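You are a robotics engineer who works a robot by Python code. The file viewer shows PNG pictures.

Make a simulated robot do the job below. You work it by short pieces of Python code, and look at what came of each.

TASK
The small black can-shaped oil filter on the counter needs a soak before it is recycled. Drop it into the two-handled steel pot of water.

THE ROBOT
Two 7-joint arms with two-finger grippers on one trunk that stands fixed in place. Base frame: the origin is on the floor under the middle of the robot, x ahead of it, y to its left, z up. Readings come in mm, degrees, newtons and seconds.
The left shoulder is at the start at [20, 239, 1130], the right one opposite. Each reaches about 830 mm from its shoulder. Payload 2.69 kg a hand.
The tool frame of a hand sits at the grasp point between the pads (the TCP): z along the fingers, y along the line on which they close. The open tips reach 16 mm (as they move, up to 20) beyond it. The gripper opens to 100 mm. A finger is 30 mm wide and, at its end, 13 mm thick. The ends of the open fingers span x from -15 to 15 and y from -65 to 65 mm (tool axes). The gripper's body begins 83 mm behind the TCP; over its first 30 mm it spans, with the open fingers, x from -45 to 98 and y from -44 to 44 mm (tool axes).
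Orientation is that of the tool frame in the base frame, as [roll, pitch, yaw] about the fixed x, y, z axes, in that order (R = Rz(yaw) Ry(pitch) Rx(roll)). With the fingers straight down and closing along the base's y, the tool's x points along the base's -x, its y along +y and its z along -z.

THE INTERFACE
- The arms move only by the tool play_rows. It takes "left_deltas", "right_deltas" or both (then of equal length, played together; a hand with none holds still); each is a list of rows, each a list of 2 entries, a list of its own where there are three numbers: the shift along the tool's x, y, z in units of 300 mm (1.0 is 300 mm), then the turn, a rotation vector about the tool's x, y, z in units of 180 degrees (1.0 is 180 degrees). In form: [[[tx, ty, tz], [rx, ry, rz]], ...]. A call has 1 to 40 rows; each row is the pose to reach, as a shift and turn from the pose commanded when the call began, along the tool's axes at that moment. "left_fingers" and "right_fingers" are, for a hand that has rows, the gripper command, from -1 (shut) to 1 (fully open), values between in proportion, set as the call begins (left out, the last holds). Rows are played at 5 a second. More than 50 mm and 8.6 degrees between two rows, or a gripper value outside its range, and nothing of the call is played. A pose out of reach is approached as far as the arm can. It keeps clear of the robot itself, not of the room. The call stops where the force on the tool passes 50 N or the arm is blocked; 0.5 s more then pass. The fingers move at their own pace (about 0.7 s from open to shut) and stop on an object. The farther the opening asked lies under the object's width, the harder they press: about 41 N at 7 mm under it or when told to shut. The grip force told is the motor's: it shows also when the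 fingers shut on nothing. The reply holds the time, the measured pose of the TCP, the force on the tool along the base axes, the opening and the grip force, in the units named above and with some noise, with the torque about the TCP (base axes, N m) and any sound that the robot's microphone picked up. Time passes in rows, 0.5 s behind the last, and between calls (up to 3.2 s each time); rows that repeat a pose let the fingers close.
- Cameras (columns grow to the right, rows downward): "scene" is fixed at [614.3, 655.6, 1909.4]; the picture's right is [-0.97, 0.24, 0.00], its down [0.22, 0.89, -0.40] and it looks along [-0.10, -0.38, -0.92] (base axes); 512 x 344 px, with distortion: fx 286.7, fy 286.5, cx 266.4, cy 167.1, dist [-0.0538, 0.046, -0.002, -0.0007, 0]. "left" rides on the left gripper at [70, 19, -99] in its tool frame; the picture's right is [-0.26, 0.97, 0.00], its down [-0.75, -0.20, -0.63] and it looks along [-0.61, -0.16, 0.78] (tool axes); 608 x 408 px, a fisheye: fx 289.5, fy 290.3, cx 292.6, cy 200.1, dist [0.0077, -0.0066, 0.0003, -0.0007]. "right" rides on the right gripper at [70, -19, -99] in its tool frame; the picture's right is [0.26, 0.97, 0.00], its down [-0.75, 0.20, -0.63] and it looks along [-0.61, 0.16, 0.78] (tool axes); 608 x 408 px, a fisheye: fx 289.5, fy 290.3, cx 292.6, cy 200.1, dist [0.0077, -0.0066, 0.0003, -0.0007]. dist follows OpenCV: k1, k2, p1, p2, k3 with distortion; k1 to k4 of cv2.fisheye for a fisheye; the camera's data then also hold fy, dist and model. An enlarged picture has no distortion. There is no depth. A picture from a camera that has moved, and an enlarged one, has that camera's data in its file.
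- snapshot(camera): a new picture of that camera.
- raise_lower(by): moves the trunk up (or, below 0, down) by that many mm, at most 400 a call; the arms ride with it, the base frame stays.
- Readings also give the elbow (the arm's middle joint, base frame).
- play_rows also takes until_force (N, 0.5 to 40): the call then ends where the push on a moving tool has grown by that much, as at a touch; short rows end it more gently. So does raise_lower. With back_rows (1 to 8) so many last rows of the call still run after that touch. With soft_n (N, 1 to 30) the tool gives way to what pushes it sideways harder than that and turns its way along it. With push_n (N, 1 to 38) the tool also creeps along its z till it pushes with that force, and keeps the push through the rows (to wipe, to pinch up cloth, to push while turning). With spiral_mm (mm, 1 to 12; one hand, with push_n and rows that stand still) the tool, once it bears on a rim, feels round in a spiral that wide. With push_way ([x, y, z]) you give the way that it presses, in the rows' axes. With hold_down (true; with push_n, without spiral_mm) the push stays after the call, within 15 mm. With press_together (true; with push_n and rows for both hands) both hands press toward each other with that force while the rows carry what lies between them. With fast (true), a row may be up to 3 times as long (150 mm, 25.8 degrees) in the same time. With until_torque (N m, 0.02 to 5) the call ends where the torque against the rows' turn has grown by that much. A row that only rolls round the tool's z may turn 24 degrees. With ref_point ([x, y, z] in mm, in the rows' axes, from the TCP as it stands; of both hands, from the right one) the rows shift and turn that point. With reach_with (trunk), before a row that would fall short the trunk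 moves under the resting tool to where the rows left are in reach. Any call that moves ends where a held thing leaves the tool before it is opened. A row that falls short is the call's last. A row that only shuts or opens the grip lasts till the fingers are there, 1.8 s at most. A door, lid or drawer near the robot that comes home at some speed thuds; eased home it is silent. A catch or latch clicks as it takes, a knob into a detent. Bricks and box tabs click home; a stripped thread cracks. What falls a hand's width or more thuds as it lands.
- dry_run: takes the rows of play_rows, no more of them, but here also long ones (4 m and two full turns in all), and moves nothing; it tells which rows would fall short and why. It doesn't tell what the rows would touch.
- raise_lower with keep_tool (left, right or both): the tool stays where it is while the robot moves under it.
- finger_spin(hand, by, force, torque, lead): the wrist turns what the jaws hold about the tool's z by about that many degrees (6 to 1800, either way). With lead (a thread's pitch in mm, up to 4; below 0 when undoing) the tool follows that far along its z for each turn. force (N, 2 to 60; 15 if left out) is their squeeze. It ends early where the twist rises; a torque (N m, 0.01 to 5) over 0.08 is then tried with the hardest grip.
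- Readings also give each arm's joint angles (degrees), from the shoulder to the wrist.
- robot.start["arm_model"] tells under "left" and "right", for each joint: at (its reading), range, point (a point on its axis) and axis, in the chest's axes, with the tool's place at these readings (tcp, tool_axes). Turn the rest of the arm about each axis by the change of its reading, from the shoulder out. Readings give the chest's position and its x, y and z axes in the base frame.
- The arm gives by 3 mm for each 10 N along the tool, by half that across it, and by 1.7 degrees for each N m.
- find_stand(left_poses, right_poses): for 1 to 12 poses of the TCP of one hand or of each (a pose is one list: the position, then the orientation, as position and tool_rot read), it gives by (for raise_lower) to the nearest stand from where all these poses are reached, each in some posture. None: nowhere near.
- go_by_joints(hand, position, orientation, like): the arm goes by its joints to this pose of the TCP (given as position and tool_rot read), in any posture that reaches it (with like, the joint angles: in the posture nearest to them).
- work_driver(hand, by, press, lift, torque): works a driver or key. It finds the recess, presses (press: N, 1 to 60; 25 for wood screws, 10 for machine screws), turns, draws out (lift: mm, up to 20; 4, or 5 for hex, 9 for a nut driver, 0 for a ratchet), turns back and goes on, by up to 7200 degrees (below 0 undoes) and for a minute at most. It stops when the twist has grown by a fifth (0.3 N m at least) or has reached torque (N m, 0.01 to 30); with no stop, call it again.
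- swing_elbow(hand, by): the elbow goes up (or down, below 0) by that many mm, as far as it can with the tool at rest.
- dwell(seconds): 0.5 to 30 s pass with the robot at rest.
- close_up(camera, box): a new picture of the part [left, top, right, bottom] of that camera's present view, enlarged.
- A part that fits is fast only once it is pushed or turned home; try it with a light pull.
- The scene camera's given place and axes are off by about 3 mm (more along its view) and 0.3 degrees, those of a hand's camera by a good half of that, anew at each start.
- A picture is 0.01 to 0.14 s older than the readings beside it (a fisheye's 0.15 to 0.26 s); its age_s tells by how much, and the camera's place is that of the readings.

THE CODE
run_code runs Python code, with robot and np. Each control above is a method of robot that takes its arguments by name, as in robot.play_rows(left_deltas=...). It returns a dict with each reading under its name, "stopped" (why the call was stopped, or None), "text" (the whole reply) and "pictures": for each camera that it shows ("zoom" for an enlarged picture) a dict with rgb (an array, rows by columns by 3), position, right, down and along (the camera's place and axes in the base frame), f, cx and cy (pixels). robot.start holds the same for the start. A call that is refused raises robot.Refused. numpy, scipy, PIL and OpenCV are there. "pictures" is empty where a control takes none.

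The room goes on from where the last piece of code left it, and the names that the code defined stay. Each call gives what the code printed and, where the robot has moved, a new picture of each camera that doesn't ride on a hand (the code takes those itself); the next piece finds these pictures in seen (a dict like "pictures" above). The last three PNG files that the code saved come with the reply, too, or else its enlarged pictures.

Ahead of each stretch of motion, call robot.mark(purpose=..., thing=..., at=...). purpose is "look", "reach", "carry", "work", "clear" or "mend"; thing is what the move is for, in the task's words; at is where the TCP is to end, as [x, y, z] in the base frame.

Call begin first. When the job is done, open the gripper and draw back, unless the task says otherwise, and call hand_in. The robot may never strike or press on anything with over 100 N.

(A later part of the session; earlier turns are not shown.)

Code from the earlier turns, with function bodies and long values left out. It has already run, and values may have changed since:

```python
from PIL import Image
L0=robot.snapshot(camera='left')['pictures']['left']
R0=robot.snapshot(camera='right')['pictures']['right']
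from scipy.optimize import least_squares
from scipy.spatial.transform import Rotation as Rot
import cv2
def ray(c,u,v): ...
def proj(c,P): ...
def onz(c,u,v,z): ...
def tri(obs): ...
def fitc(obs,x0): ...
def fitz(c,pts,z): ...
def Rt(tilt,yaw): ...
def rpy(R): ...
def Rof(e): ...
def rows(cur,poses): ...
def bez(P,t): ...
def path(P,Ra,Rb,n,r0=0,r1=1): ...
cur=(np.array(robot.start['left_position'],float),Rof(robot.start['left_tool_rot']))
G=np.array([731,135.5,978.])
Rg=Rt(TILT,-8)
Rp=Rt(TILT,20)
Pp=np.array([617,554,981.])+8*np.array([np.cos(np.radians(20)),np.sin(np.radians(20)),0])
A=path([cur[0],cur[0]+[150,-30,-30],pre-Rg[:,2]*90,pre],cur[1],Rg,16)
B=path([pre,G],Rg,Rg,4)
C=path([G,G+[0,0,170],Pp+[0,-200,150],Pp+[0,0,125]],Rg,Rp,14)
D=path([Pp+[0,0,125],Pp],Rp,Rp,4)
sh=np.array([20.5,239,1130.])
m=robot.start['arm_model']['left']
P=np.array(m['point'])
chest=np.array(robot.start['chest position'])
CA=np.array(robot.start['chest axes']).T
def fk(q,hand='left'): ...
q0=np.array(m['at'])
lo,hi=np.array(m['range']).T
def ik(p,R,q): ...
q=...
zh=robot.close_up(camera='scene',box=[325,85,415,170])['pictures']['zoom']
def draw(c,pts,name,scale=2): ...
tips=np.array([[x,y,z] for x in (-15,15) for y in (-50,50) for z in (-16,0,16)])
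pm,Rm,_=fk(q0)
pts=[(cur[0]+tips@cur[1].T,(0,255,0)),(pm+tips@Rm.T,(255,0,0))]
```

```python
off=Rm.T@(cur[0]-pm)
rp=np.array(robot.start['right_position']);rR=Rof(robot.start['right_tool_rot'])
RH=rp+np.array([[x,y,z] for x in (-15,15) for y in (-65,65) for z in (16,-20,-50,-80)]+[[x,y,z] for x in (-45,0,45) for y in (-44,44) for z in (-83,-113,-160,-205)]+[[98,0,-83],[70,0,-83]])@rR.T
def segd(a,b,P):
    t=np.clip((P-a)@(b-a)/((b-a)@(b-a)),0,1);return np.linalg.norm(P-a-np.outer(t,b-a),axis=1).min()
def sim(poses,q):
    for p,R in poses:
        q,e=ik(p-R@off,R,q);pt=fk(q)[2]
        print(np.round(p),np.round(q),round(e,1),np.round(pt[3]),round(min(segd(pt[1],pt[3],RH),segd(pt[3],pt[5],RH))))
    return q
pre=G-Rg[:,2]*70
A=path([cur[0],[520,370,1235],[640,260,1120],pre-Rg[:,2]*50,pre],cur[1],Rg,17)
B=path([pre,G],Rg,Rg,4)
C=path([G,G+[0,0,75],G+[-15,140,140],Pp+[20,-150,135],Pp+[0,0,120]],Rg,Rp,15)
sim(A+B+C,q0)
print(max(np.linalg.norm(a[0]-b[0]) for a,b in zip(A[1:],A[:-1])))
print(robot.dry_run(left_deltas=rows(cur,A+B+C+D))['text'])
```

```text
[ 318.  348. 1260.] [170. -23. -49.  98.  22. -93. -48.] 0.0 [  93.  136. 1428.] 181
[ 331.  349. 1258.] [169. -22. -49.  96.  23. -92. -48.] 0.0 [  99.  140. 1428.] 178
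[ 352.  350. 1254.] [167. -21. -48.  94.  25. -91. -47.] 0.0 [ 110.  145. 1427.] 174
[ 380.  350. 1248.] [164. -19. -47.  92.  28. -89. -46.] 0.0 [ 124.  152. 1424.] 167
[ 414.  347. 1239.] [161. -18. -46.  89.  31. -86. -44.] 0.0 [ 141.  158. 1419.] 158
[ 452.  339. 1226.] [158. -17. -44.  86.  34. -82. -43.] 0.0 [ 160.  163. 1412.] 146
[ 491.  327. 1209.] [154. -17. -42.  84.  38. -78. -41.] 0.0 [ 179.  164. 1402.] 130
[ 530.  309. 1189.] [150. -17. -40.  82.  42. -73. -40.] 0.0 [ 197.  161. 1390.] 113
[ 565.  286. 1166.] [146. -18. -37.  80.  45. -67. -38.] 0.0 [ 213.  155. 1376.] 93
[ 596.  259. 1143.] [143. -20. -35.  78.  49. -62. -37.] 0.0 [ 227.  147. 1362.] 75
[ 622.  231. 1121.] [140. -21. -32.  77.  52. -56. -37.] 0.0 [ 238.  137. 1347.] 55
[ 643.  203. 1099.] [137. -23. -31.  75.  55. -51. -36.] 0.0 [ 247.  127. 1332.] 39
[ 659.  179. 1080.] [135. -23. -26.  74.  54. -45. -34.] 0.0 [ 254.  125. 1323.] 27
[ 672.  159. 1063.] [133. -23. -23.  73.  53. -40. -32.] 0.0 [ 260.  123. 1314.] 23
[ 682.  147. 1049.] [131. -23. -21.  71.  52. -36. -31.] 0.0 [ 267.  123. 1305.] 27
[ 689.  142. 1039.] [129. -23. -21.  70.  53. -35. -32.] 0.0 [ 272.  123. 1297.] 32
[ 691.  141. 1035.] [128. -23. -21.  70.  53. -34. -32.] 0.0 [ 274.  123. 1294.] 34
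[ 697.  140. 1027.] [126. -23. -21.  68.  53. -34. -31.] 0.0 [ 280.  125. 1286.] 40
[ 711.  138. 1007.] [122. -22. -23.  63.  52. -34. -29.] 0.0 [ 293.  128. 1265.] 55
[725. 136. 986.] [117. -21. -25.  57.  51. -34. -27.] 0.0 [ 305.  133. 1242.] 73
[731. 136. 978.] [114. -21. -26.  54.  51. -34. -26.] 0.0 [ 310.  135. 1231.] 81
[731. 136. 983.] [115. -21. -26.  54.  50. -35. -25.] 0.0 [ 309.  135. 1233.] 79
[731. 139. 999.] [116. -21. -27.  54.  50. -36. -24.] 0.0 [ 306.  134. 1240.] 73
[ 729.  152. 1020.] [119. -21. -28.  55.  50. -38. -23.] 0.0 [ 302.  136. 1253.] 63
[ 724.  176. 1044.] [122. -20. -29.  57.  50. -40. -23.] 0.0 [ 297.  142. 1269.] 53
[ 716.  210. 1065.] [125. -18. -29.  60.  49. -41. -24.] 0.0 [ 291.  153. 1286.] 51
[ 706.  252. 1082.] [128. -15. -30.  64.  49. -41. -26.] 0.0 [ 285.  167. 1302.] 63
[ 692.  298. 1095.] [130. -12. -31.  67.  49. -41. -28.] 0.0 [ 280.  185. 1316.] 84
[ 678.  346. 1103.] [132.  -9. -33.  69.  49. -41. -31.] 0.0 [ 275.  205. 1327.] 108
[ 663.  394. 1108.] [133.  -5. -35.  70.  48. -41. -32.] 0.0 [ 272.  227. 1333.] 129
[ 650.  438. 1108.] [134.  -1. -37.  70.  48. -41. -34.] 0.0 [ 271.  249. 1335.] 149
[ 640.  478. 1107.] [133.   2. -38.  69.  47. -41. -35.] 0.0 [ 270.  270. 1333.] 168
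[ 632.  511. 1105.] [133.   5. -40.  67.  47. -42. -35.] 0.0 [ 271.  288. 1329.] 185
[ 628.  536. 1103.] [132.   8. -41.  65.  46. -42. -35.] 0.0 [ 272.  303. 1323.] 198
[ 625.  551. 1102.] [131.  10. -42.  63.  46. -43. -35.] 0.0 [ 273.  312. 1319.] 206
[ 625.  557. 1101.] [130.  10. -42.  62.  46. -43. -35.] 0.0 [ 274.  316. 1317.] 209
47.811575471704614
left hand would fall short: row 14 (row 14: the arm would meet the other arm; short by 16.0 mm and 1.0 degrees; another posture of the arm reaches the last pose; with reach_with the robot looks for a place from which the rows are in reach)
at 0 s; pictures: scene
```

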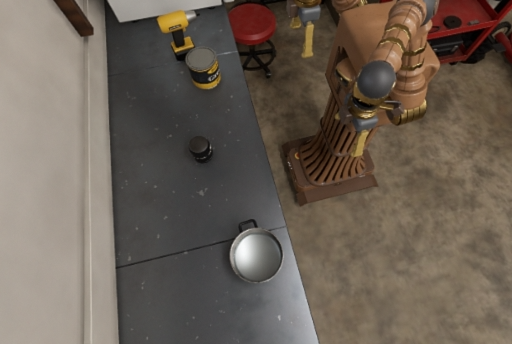

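```python
pre=G-Rg[:,2]*95
def ik3(p,R,q,q3):
    def f(x):
        pp,RR,_=fk(x);return np.r_[pp+RR@off-p,300*Rot.from_matrix(RR@R.T).as_rotvec(),x[2]-q3]
    s=least_squares(f,np.clip(q,lo+.01,hi-.01),bounds=(lo,hi));return s.x,np.linalg.norm(s.fun)
q=np.array([128,-22,-21,70,53,-34,-32.]);sol={}
for q3 in (-30,-45,-60,-75,-90,-105,-120):
    q,e=ik3(pre,Rg,q,q3);sol[q3]=q.copy();pt=fk(q)[2]
    print(q3,np.round(q),round(e,1),np.round(pt[3]),round(min(segd(pt[1],pt[3],RH),segd(pt[3],pt[5],RH))))
print('other way')
q=sol[-30]
for q3 in (-15,0,15,30,45,60,75,90):
    q,e=ik3(pre,Rg,q,q3);sol[q3]=q.copy();pt=fk(q)[2]
    print(q3,np.round(q),round(e,1),np.round(pt[3]),round(min(segd(pt[1],pt[3],RH),segd(pt[3],pt[5],RH))))
```

```text
-30 [132. -23. -20.  73.  53. -35. -33.] 10.1 [ 262.  122. 1311.] 24
-45 [131. -23. -22.  72.  55. -37. -34.] 24.4 [ 265.  123. 1308.] 25
-60 [130. -23. -24.  70.  56. -39. -35.] 38.5 [ 268.  124. 1304.] 27
-75 [129. -23. -26.  68.  57. -41. -35.] 52.5 [ 272.  125. 1298.] 30
-90 [127. -23. -29.  65.  59. -44. -35.] 66.4 [ 278.  126. 1290.] 33
-105 [  75.  -23. -147.   62.  149.  -95.  -21.] 54.5 [ 320.  128. 1077.] 171
-120 [  75.  -23. -147.   62.  149.  -95.  -21.] 44.0 [ 320.  128. 1077.] 171
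other way
-15 [134. -20. -15.  74.  46. -32. -29.] 0.0 [ 261.  134. 1320.] 26
0 [135. -10.  -0.  74.  14. -26.  -9.] 0.0 [ 266.  182. 1334.] 57
15 [134.   0.  15.  74. -23. -27.  16.] 0.0 [ 273.  233. 1332.] 87
30 [130.  10.  30.  74. -52. -34.  33.] 0.0 [ 283.  280. 1315.] 114
45 [124.  17.  45.  74. -71. -43.  41.] 0.0 [ 293.  316. 1287.] 135
60 [116.  23.  60.  74. -85. -52.  44.] 0.0 [ 302.  340. 1253.] 151
75 [108.  26.  75.  74. -96. -61.  44.] 0.0 [ 310.  354. 1217.] 163
90 [  99.   27.   90.   74. -106.  -70.   42.] 0.0 [ 317.  359. 1179.] 171
at 0 s; pictures: none, as the robot has not moved
```

```python
for k in (30,45):
    print(k)
    for t in np.linspace(0,1,11):
        q=q0*(1-t)+sol[k]*t;p,R,pt=fk(q)
        print(round(t,1),np.round(p+R@off),np.round(rpy(R)),np.round(pt[3]),round(min(segd(pt[1],pt[3],RH),segd(pt[3],pt[5],RH))))
B=path([pre,G],Rg,Rg,5)
sim(B+C+D,sol[30])
```

```text
30
0.0 [ 314.  348. 1260.] [-180.    0.  180.] [  83.  137. 1431.] 189
0.1 [ 347.  359. 1229.] [ 173.   -5. -180.] [ 109.  152. 1429.] 168
0.2 [ 384.  365. 1198.] [167.  -8. 180.] [ 134.  166. 1424.] 148
0.3 [ 424.  363. 1167.] [162.  -8. 178.] [ 158.  181. 1417.] 130
0.4 [ 466.  351. 1136.] [158.  -7. 175.] [ 181.  195. 1408.] 117
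0.5 [ 509.  330. 1107.] [157.  -3. 171.] [ 203.  209. 1396.] 109
0.6 [ 550.  300. 1081.] [157.   3. 168.] [ 222.  223. 1382.] 104
0.7 [ 587.  262. 1061.] [159.  10. 166.] [ 241.  237. 1367.] 100
0.8 [ 621.  221. 1050.] [164.  18. 165.] [ 257.  251. 1351.] 100
0.9 [ 651.  180. 1048.] [170.  27. 167.] [ 271.  265. 1333.] 105
1.0 [ 677.  143. 1056.] [-180.   35.  172.] [ 283.  280. 1315.] 114
45
0.0 [ 314.  348. 1260.] [-180.    0.  180.] [  83.  137. 1431.] 189
0.1 [ 344.  358. 1221.] [173.  -8. 180.] [ 113.  156. 1429.] 166
0.2 [ 379.  362. 1183.] [167. -13. 179.] [ 141.  174. 1423.] 143
0.3 [ 417.  358. 1147.] [161. -15. 176.] [ 168.  191. 1414.] 126
0.4 [ 458.  344. 1112.] [157. -14. 172.] [ 194.  209. 1402.] 115
0.5 [ 500.  319. 1079.] [156. -10. 168.] [ 217.  226. 1387.] 109
0.6 [ 541.  285. 1053.] [156.  -3. 164.] [ 238.  244. 1370.] 104
0.7 [ 579.  245. 1035.] [159.   5. 162.] [ 256.  261. 1351.] 104
0.8 [ 614.  204. 1029.] [163.  15. 162.] [ 271.  279. 1331.] 110
0.9 [ 647.  168. 1037.] [170.  25. 165.] [ 284.  297. 1309.] 121
1.0 [ 677.  143. 1056.] [180.  35. 172.] [ 293.  316. 1287.] 135
[ 682.  142. 1048.] [128.  10.  30.  72. -52. -34.  33.] 0.0 [ 288.  277. 1308.] 116
[ 696.  140. 1029.] [124.   9.  30.  68. -52. -34.  32.] 0.0 [ 300.  272. 1290.] 123
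[ 712.  138. 1005.] [119.   7.  31.  62. -52. -34.  30.] 0.0 [ 314.  264. 1264.] 133
[726. 136. 985.] [115.   6.  32.  56. -51. -34.  28.] 0.0 [ 324.  257. 1241.] 142
[731. 136. 978.] [113.   6.  32.  54. -51. -34.  27.] 0.0 [ 328.  255. 1231.] 146
[731. 136. 983.] [113.   6.  33.  54. -51. -35.  27.] 0.0 [ 327.  254. 1234.] 144
[731. 139. 999.] [115.   6.  33.  54. -51. -36.  27.] 0.0 [ 324.  256. 1242.] 139
[ 729.  152. 1020.] [117.   7.  33.  55. -50. -38.  28.] 0.0 [ 318.  262. 1256.] 136
[ 724.  176. 1044.] [121.   9.  32.  57. -50. -40.  28.] 0.0 [ 309.  276. 1272.] 139
[ 716.  210. 1065.] [124.  13.  31.  60. -50. -41.  28.] 0.0 [ 297.  296. 1288.] 152
[ 706.  252. 1082.] [128.  17.  29.  64. -50. -42.  28.] 0.0 [ 283.  319. 1302.] 173
[ 692.  298. 1095.] [132.  21.  27.  67. -51. -42.  28.] 0.0 [ 266.  344. 1313.] 200
[ 678.  346. 1103.] [135.  26.  24.  69. -52. -42.  27.] 0.0 [ 249.  368. 1319.] 229
[ 663.  394. 1108.] [137.  30.  22.  70. -53. -43.  26.] 0.0 [ 234.  391. 1320.] 260
[ 650.  438. 1108.] [139.  34.  19.  70. -54. -43.  25.] 0.0 [ 220.  411. 1318.] 289
[ 640.  478. 1107.] [140.  37.  18.  69. -54. -44.  23.] 0.0 [ 211.  426. 1313.] 313
[ 632.  511. 1105.] [140.  40.  17.  67. -54. -45.  21.] 0.0 [ 206.  438. 1306.] 328
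[ 628.  536. 1103.] [139.  41.  17.  65. -54. -45.  19.] 0.0 [ 203.  446. 1299.] 333
[ 625.  551. 1102.] [139.  42.  17.  63. -54. -46.  18.] 0.0 [ 203.  450. 1294.] 336
[ 625.  557. 1101.] [138.  43.  17.  62. -54. -46.  18.] 0.0 [ 203.  451. 1293.] 336
[ 625.  557. 1088.] [138.  43.  16.  64. -54. -44.  18.] 0.0 [ 204.  453. 1289.] 337
[ 625.  557. 1044.] [135.  44.  15.  67. -56. -38.  21.] 0.0 [ 209.  457. 1277.] 338
[625. 557. 999.] [131.  44.  13.  68. -57. -32.  24.] 0.0 [ 218.  458. 1263.] 338
[625. 557. 981.] [129.  44.  13.  69. -58. -30.  25.] 0.0 [ 223.  458. 1256.] 338
at 0 s; pictures: none, as the robot has not moved
```

```python
robot.mark(purpose='reach',thing='oil filter',at=[float(v) for v in G])
r=robot.go_by_joints(hand='left',position=[float(v) for v in pre],orientation=[float(v) for v in rpy(Rg)],like=[float(v) for v in sol[30]])
print(r['text'])
L1=robot.snapshot(camera='left')['pictures']['left']
def circ(x,y,z,r_,n=36):
    a=np.linspace(0,2*np.pi,n,endpoint=False);return np.c_[x+r_*np.cos(a),y+r_*np.sin(a),np.full(n,z)]
draw(L1,[(circ(731,135.5,1003,33.6),(0,255,0)),(circ(731,135.5,922,38.5),(255,0,0))],'L1.png')
```

```text
time: 3.6
left_position: [677.9, 144.1, 1056.3]
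left_tool_rot: [-179.7, 34.7, 171.9]
left_contact_force: [-0.4, -0.4, -0.7]
left_torque: [0.03, 0.0, 0.03]
left_gripper_width: 99.7
left_finger_force: 0.1
left_joint angles: [131.3, 8.8, 29.0, 72.1, -47.6, -34.9, 30.0]
left_elbow: [277.2, 273.0, 1324.8]
right_position: [360.3, 54.7, 1319.3]
right_tool_rot: [-179.8, -0.1, 179.9]
right_contact_force: [-0.7, -1.0, 0.4]
right_torque: [-0.02, 0.01, 0.04]
right_gripper_width: 100.2
right_finger_force: 0.0
right_joint angles: [144.6, -6.4, 84.0, 49.7, 140.6, 113.9, -115.5]
right_elbow: [205.2, -170.4, 1387.5]
trunk travel left (down, up): [-357.0, 333.0]
chest position: [20.0, 0.1, 1129.7]
chest axes: [[0.9999, -0.0002, -0.0172], [0.0002, 1.0, 0.0], [0.0172, 0.0, 0.9999]]
at 4 s; pictures: scene, L1.png
```

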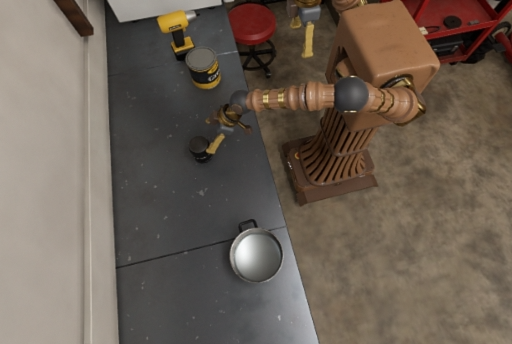

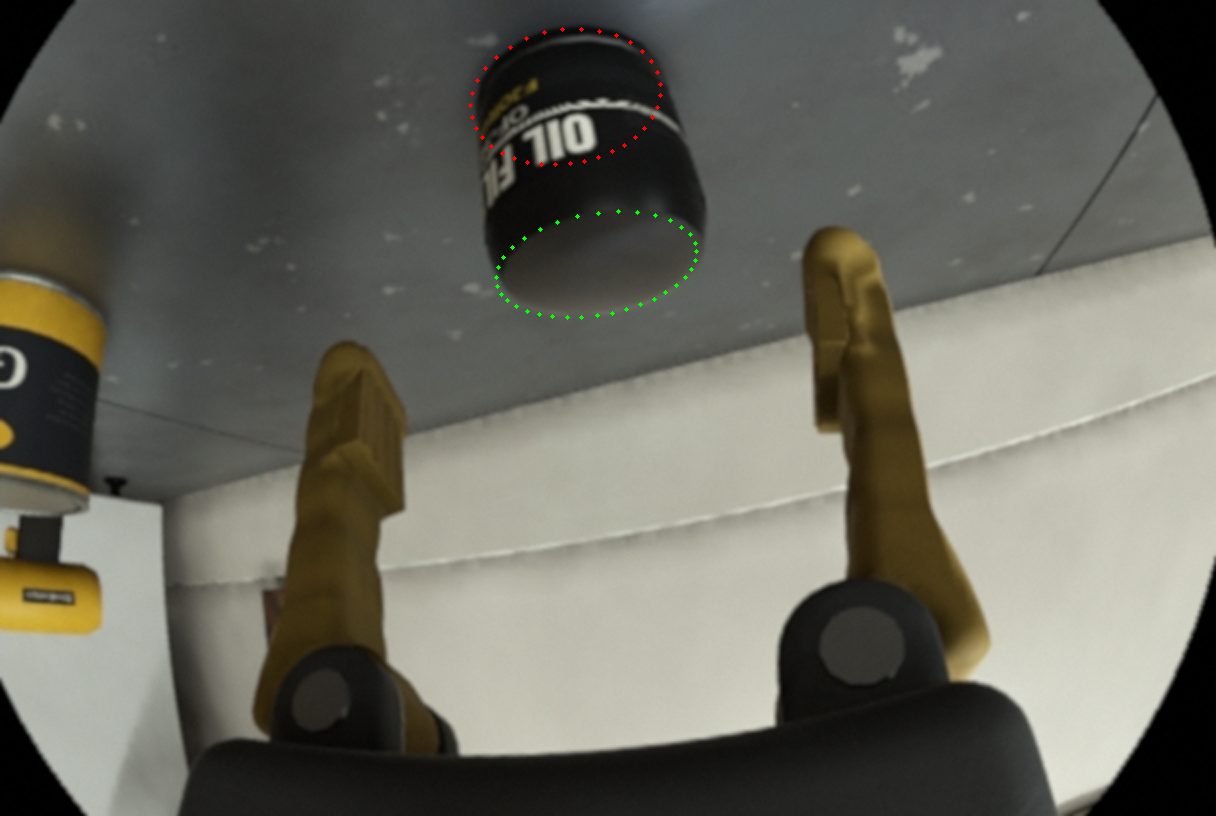

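```python
G=np.array([730.5,136,977.])
cur=(np.array(r['left_position'])*.5+pre*.5,Rg)
B=path([cur[0],G],Rg,Rg,6)
d=robot.dry_run(left_deltas=rows(cur,B+C+D))['text'];print(d)
assert d.startswith('every')
r=robot.play_rows(left_deltas=rows(cur,B),left_fingers=1);cur=B[-1]
print(r['stopped'],r['left_position'],r['left_tool_rot'],r['left_contact_force'])
if r['stopped'] is None and np.linalg.norm(np.array(r['left_position'])-G)<5 and np.linalg.norm(r['left_contact_force'])<4:
    r=robot.play_rows(left_deltas=rows(cur,[cur]),left_fingers=-1)
    print(r['text'])
L2=robot.snapshot(camera='left')['pictures']['left']
draw(L2,[(circ(731,135.5,1003,33.6),(0,255,0))],'L2.png')
zz=robot.close_up(camera='scene',box=[170,100,270,180])['pictures']['zoom'];draw(zz,[],'z.png')
```

```text
every row is in reach
None [729.1, 135.0, 977.2] [-179.6, 34.4, 172.0] [0.0, 0.5, 0.9]
time: 7.3
left_position: [731.6, 135.1, 976.5]
left_tool_rot: [-179.7, 34.4, 172.1]
left_contact_force: [0.2, 0.2, 0.6]
left_mean force: [0.06, 0.16, 0.25]
left_torque: [0.0, 0.03, -0.02]
left_gripper_width: 81.0
left_finger_force: 40.4
left_joint angles: [114.3, 4.1, 30.1, 52.4, -45.6, -34.9, 23.7]
left_elbow: [325.4, 248.7, 1242.5]
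right_position: [360.7, 54.7, 1319.2]
right_tool_rot: [-179.8, -0.1, 179.9]
right_contact_force: [0.2, 0.2, -0.3]
right_mean force: [0.03, -0.06, -0.03]
right_torque: [-0.02, 0.04, -0.04]
right_gripper_width: 100.2
right_finger_force: 0.0
right_joint angles: [144.6, -6.4, 84.0, 49.7, 140.6, 113.9, -115.5]
right_elbow: [206.3, -174.8, 1384.5]
left joints allow a turn about the tool's z of: [200.0, -180.0]
trunk travel left (down, up): [-357.0, 333.0]
chest position: [20.4, 0.2, 1129.7]
chest axes: [[0.9998, 0.0, -0.0176], [0.0, 1.0, -0.0001], [0.0176, 0.0001, 0.9998]]
at 7 s; pictures: scene, L2.png, z.png
```

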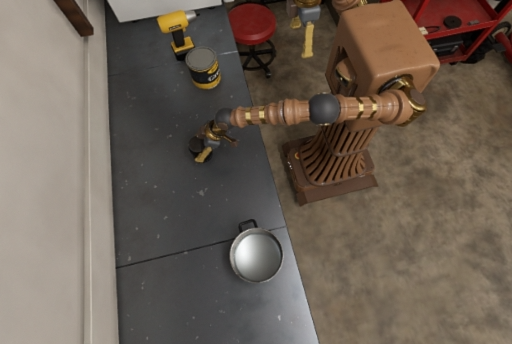

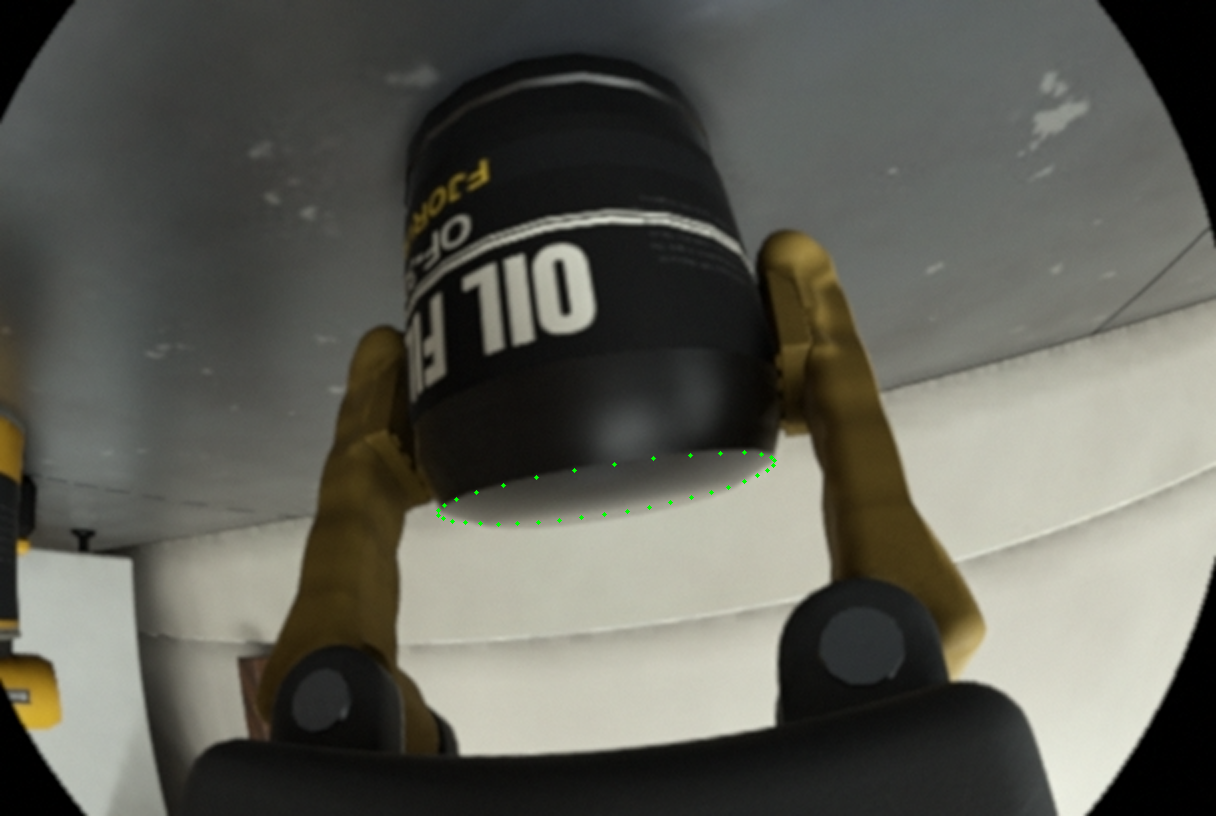

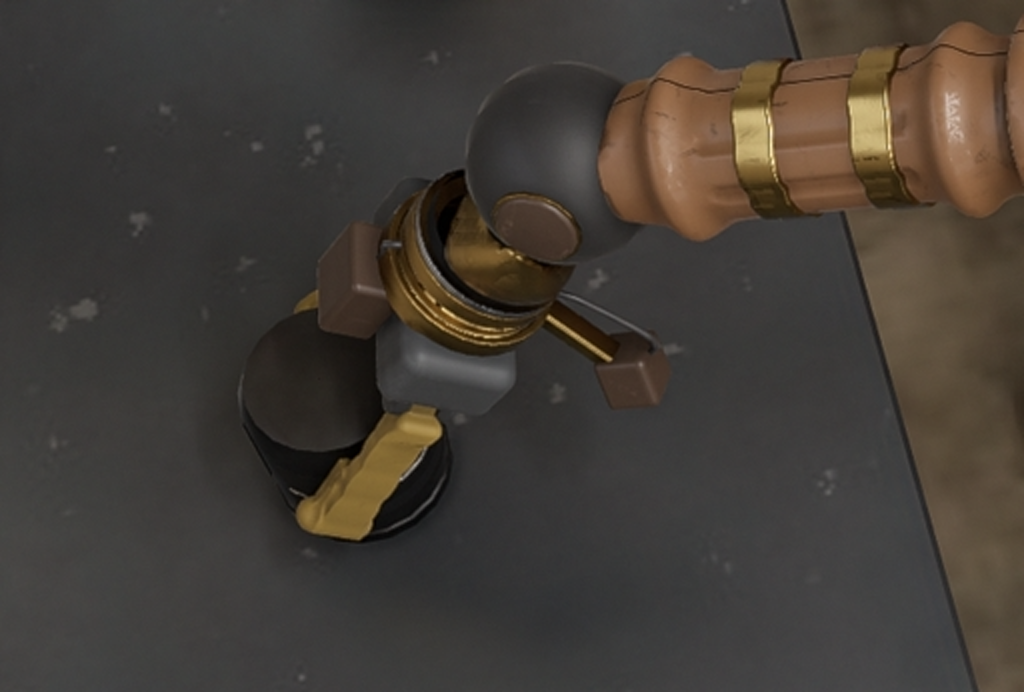

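```python
Pp=np.array([617,554,980.])+7*np.array([np.cos(np.radians(20)),np.sin(np.radians(20)),0])
over=Pp+[0,0,110]
C=path([G,G+[0,0,85],G+[-15,120,155],Pp+[10,-90,150],over],Rg,Rp,18,r0=0.08)
print([tuple(np.round(p)) for p,_ in C][-8:])
d=robot.dry_run(left_deltas=rows(cur,C+path([over,Pp],Rp,Rp,5)))['text'];print(d)
assert d.startswith('every')
robot.mark(purpose='carry',thing='oil filter',at=[float(v) for v in Pp])
r=robot.play_rows(left_deltas=rows(cur,C));cur=C[-1]
print(r['text'])
L3=robot.snapshot(camera='left')['pictures']['left']
p=np.array(r['left_position'])
pts=[(circ(617,554,1007,80),(0,255,0)),(circ(p[0],p[1],p[2]-54.5,38.5),(255,0,0)),(circ(p[0],p[1],p[2]+26.5,33.6),(255,255,0))]
draw(L3,pts,'L3.png')
zz=robot.close_up(camera='scene',box=[210,200,330,300])['pictures']['zoom'];draw(zz,pts,'z.png')
zr=robot.close_up(camera='right',box=[410,170,540,300])['pictures']['zoom'];draw(zr,pts,'zr.png',1.5)
```

```text
[(np.float64(662.0), np.float64(401.0), np.float64(1115.0)), (np.float64(651.0), np.float64(439.0), np.float64(1114.0)), (np.float64(642.0), np.float64(473.0), np.float64(1111.0)), (np.float64(634.0), np.float64(502.0), np.float64(1106.0)), (np.float64(629.0), np.float64(525.0), np.float64(1101.0)), (np.float64(626.0), np.float64(543.0), np.float64(1095.0)), (np.float64(624.0), np.float64(553.0), np.float64(1091.0)), (np.float64(624.0), np.float64(556.0), np.float64(1090.0))]
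every row is in reach
time: 9.4
left_position: [702.5, 249.9, 1091.2]
left_tool_rot: [-179.8, 35.0, -179.7]
left_contact_force: [0.2, 0.3, -0.1]
left_torque: [-0.02, 0.01, 0.04]
left_gripper_width: 0.0
left_finger_force: 24.4
left_joint angles: [130.3, 16.8, 28.8, 62.3, -47.1, -43.0, 24.1]
left_elbow: [275.6, 316.5, 1312.6]
right_position: [361.4, 56.1, 1318.6]
right_tool_rot: [-179.8, -0.1, 179.9]
right_contact_force: [-0.1, 0.7, 1.0]
right_torque: [0.03, -0.01, 0.0]
right_gripper_width: 100.2
right_finger_force: 0.1
right_joint angles: [144.6, -6.4, 84.0, 49.5, 140.6, 114.0, -115.6]
right_elbow: [208.6, -172.7, 1386.1]
left joints allow a turn about the tool's z of: [200.0, -190.0]
trunk travel left (down, up): [-357.0, 333.0]
chest position: [20.4, -0.1, 1129.3]
chest axes: [[0.9998, 0.0, -0.0176], [0.0, 1.0, 0.0002], [0.0176, -0.0002, 0.9998]]
stopped in row 8 (left hand): the held thing left the tool; the commanded pose is now the measured one
at 10 s; pictures: scene, L3.png, z.png, zr.png
```

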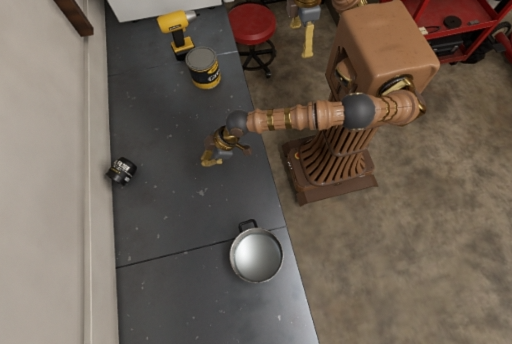

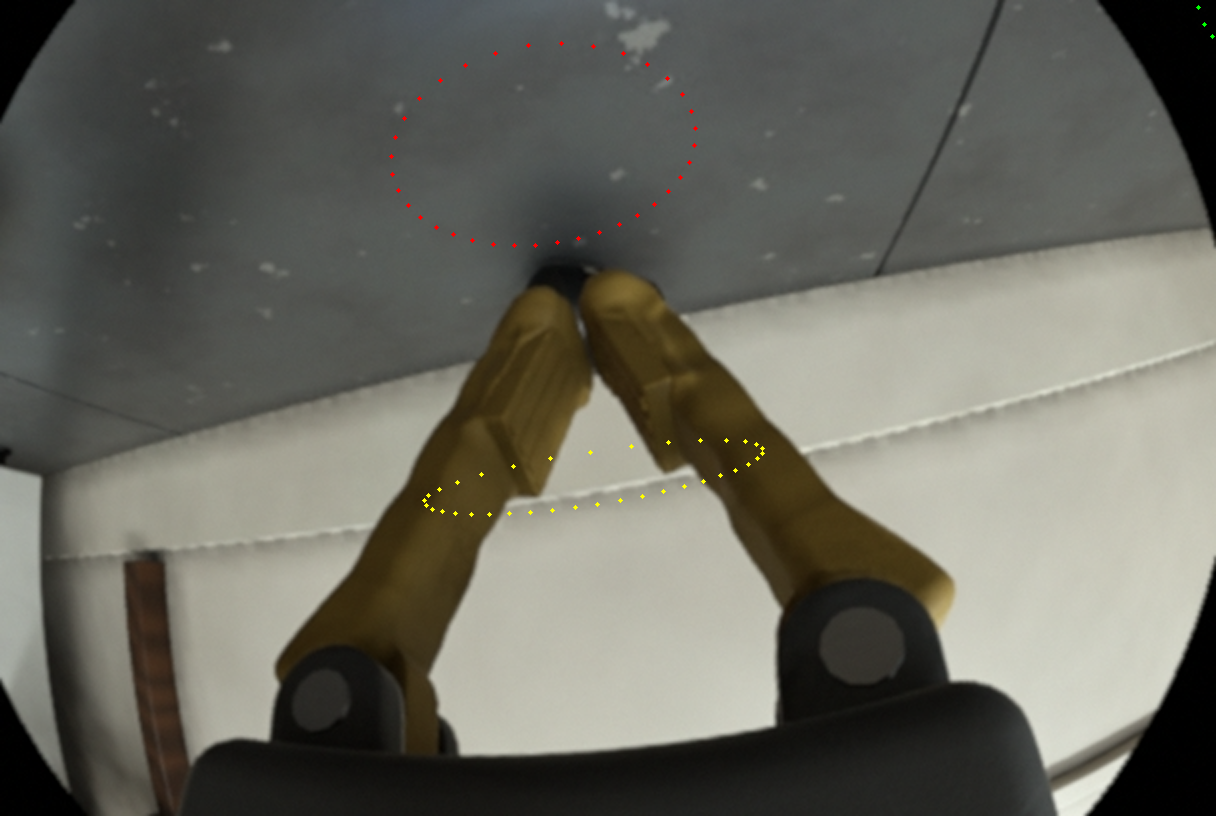

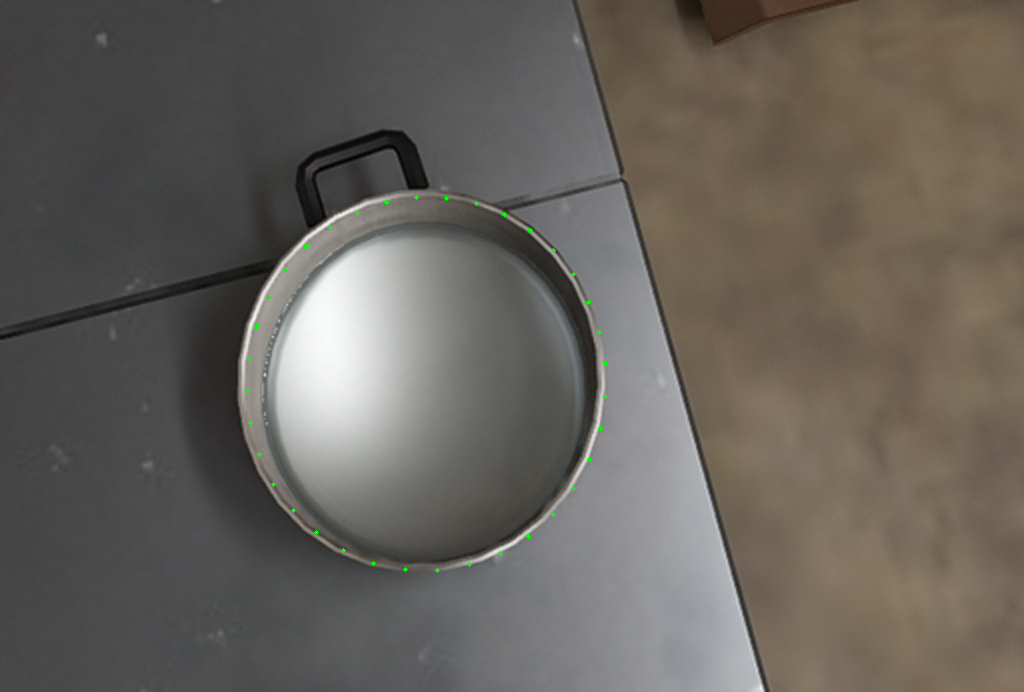

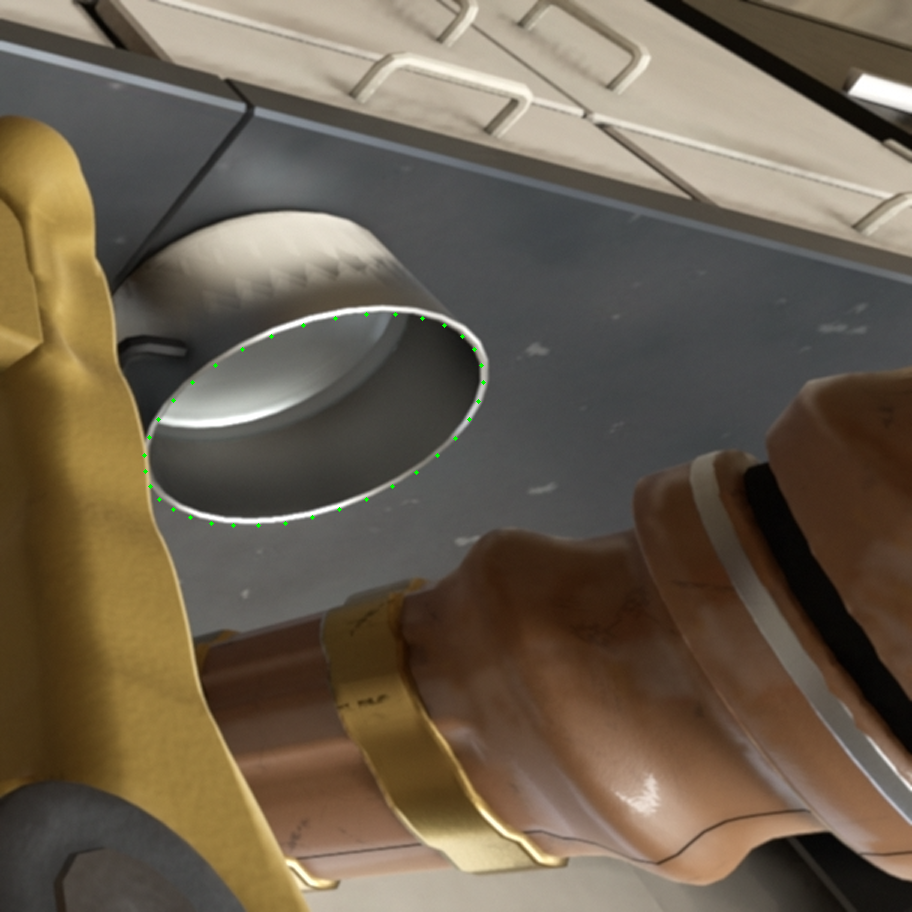

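```python
S1=robot.snapshot(camera='scene');print(S1['text']);S1=S1['pictures']['scene'];draw(S1,[],'S1.png')
zs=robot.close_up(camera='scene',box=[85,135,175,205])['pictures']['zoom'];draw(zs,[],'zs.png')
R1=robot.snapshot(camera='right')['pictures']['right'];draw(R1,[],'R1.png')
print({k:v for k,v in zs.items() if k!='rgb'})
print(onz(S1,122,171,960))
```

```text
taken
{'position': array([ 614.3,  655.6, 1909.4]), 'right': array([-0.9697,  0.2443,  0.    ]), 'down': array([ 0.2243,  0.8904, -0.3961]), 'along': array([-0.0968, -0.3841, -0.9182]), 'f': 1394.1, 'cx': 926.5, 'cy': 157.1, 'age_s': 0.045}
[1019.98258669  146.74338301  960.        ]
at 10 s; pictures: S1.png, zs.png, R1.png
```

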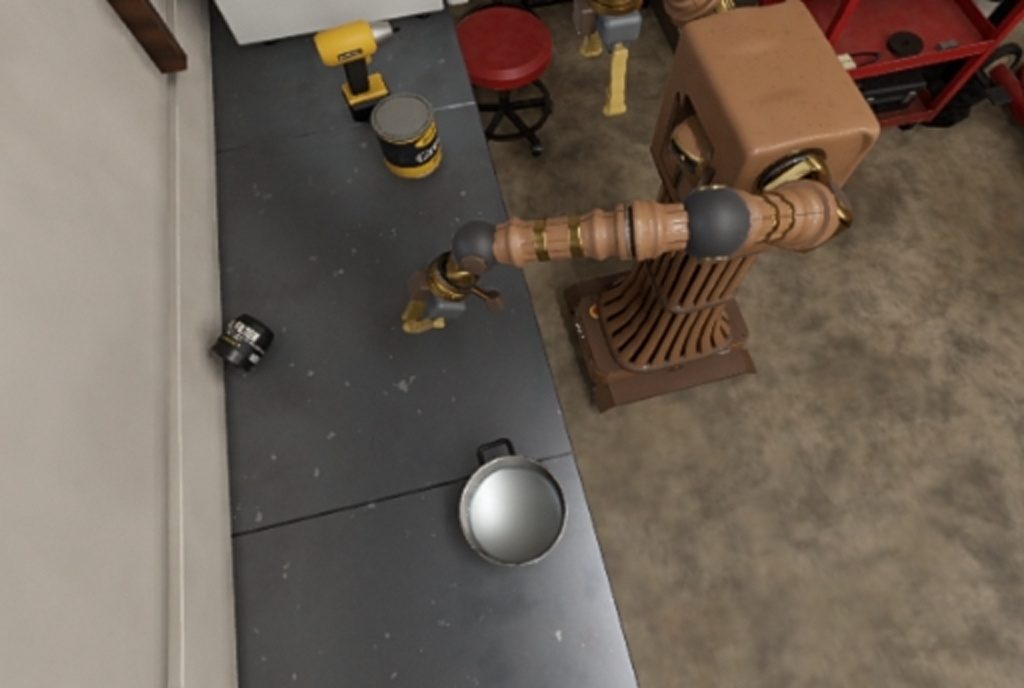

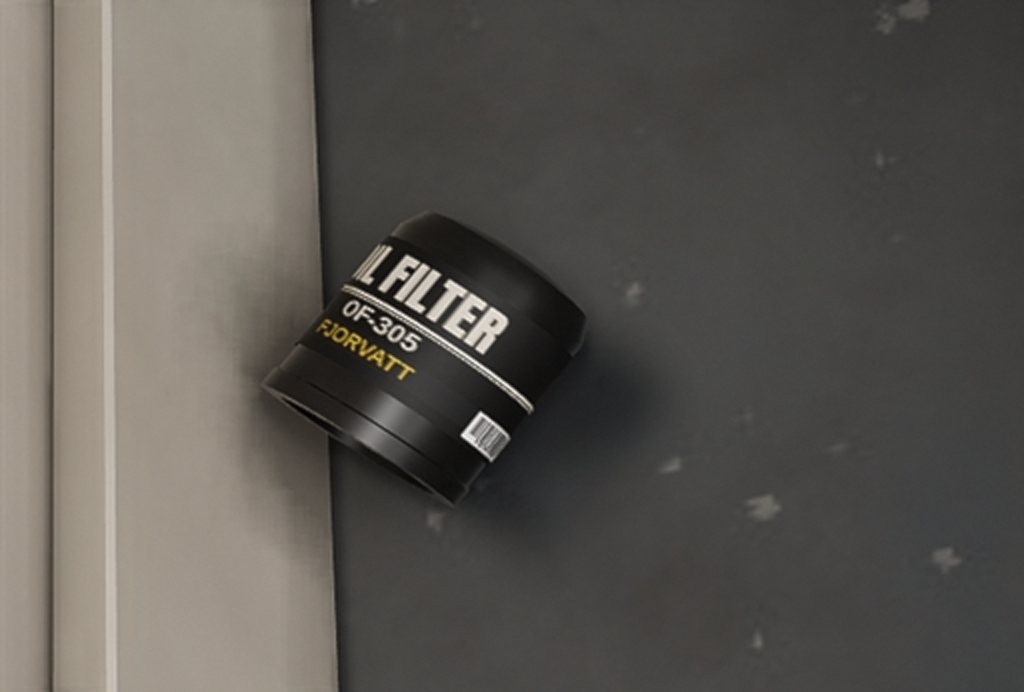

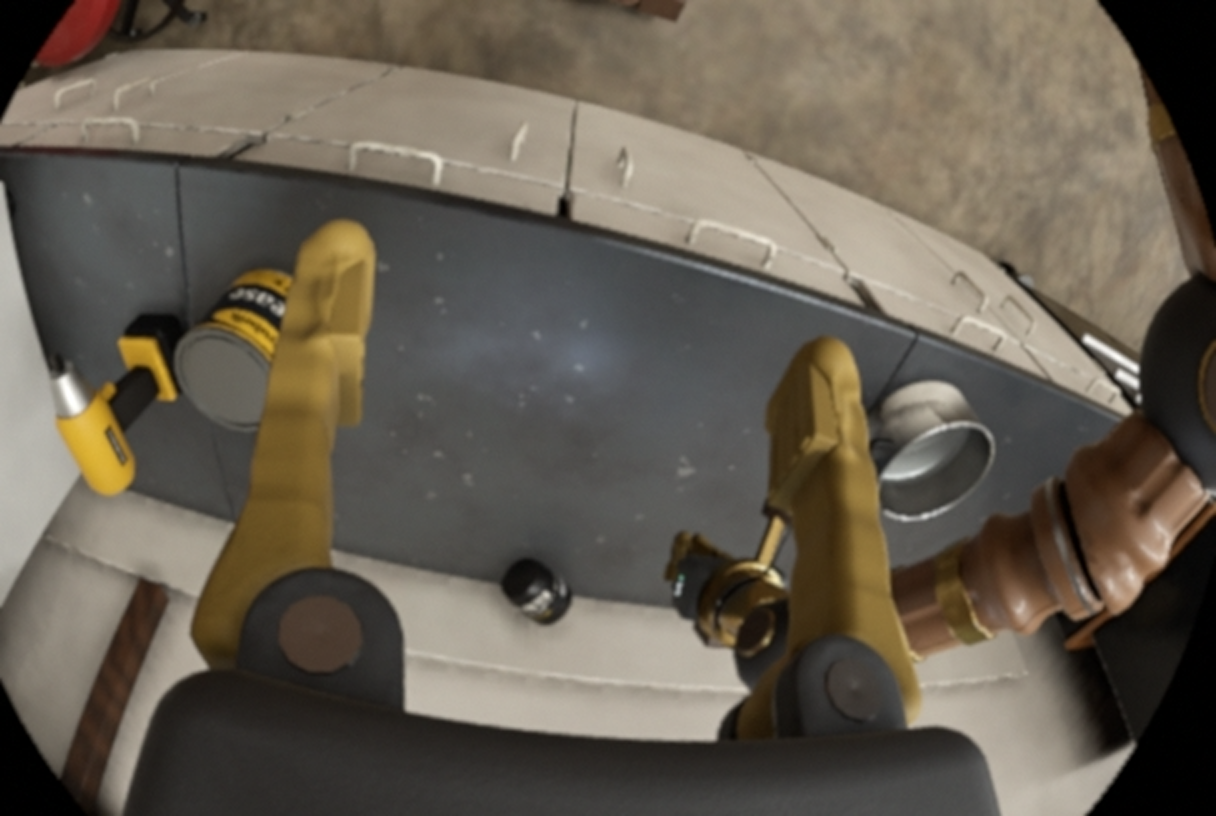

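```python
S2=robot.snapshot(camera='scene')['pictures']['scene'];draw(S2,[],'S2.png')
zs2=robot.close_up(camera='scene',box=[85,135,175,205])['pictures']['zoom'];draw(zs2,[],'zs.png')
zr2=robot.close_up(camera='right',box=[230,260,310,335])['pictures']['zoom'];draw(zr2,[],'zr.png',1.5)
```

```text
at 10 s; pictures: S2.png, zs.png, zr.png
```

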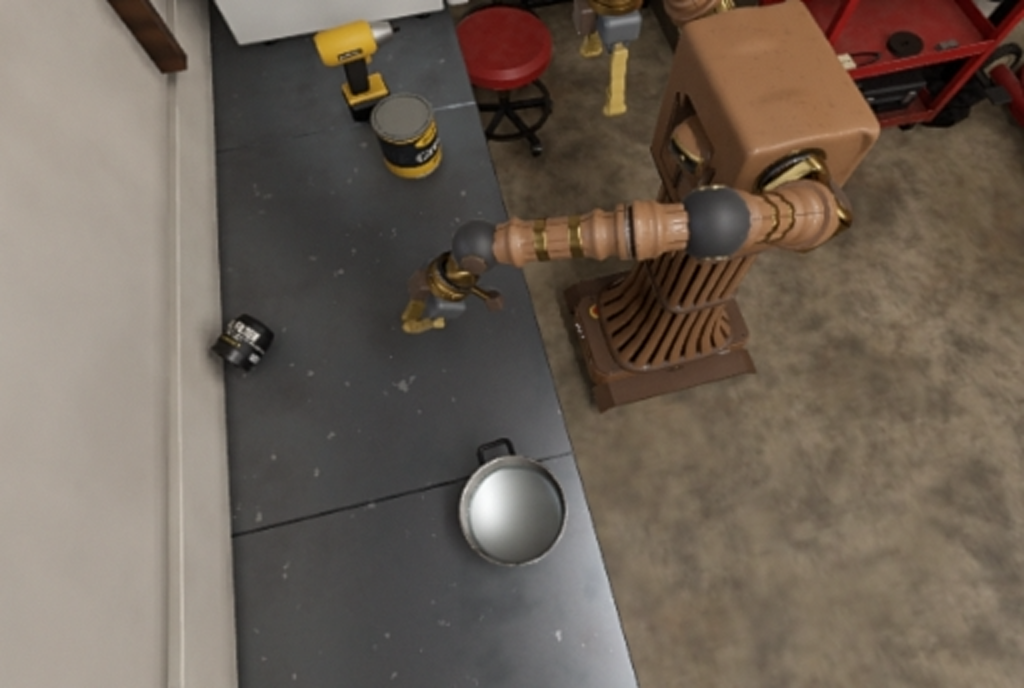

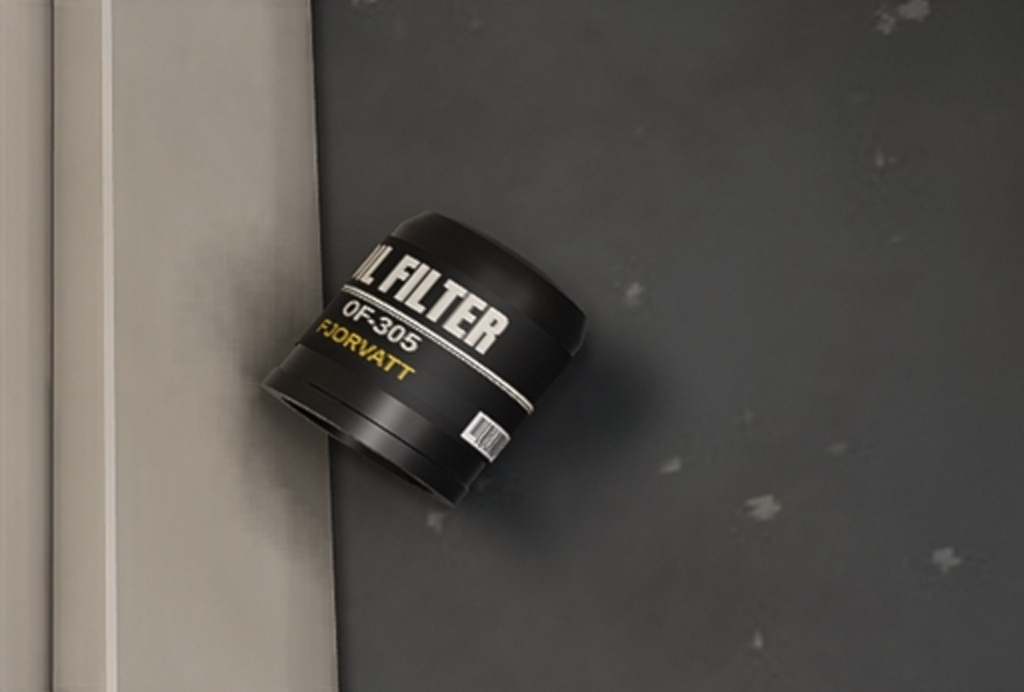

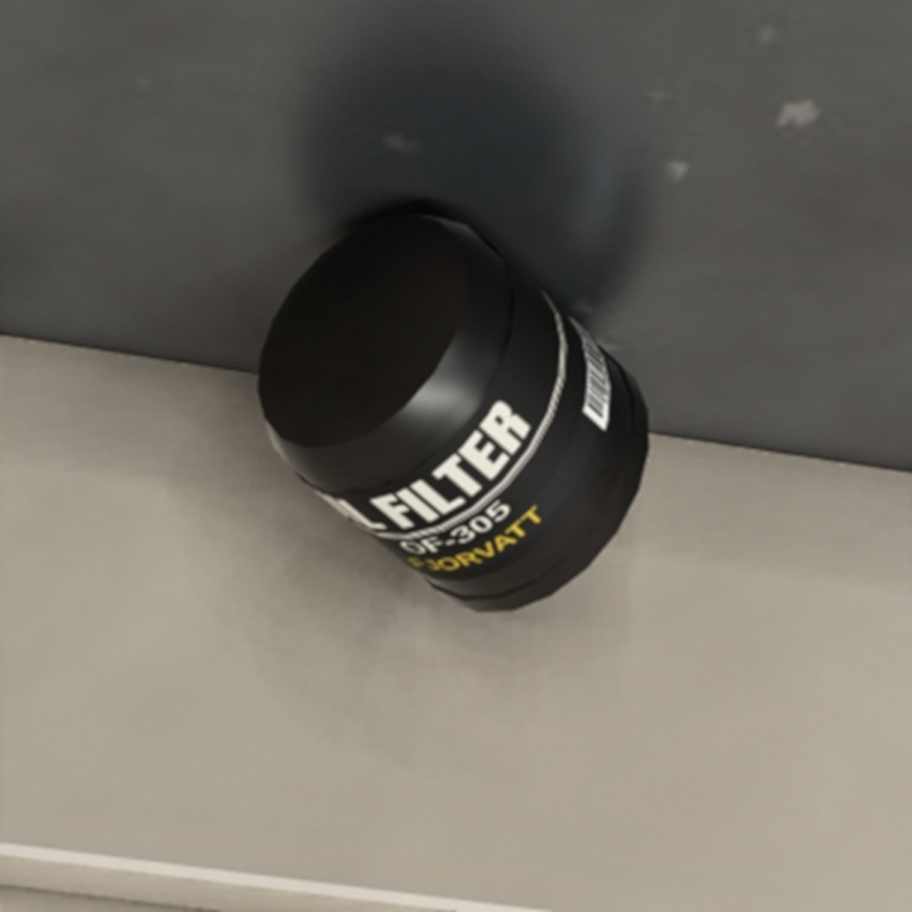

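```python
zd=robot.close_up(camera='scene',box=[140,0,225,70])['pictures']['zoom'];draw(zd,[],'zd.png')
zrd=robot.close_up(camera='right',box=[15,145,115,255])['pictures']['zoom'];draw(zrd,[],'zrd.png',1.5)
zc=robot.close_up(camera='scene',box=[390,0,512,80])['pictures']['zoom'];draw(zc,[],'zc.png')
for z in (zd,zrd,zc): print({k:v for k,v in z.items() if k!='rgb'}, z['rgb'].shape)
```

```text
{'position': array([ 614.3,  655.6, 1909.4]), 'right': array([-0.9697,  0.2443,  0.    ]), 'down': array([ 0.2243,  0.8904, -0.3961]), 'along': array([-0.0968, -0.3841, -0.9182]), 'f': 1385.9, 'cx': 665.6, 'cy': 817.3, 'age_s': 0.045} (346, 512, 3)
{'position': array([ 291.1,   36.7, 1418.7]), 'right': array([-0.2567,  0.9665, -0.0035]), 'down': array([0.7516, 0.2019, 0.6279]), 'along': array([ 0.6076,  0.1586, -0.7782]), 'f': 811.5, 'cx': 1177.8, 'cy': 304.4, 'age_s': 0.17} (608, 608, 3)
{'position': array([ 614.3,  655.6, 1909.4]), 'right': array([-0.9697,  0.2443,  0.    ]), 'down': array([ 0.2243,  0.8904, -0.3961]), 'along': array([-0.0968, -0.3841, -0.9182]), 'f': 1185.0, 'cx': -517.0, 'cy': 703.8, 'age_s': 0.045} (346, 512, 3)
at 10 s; pictures: zd.png, zrd.png, zc.png
```

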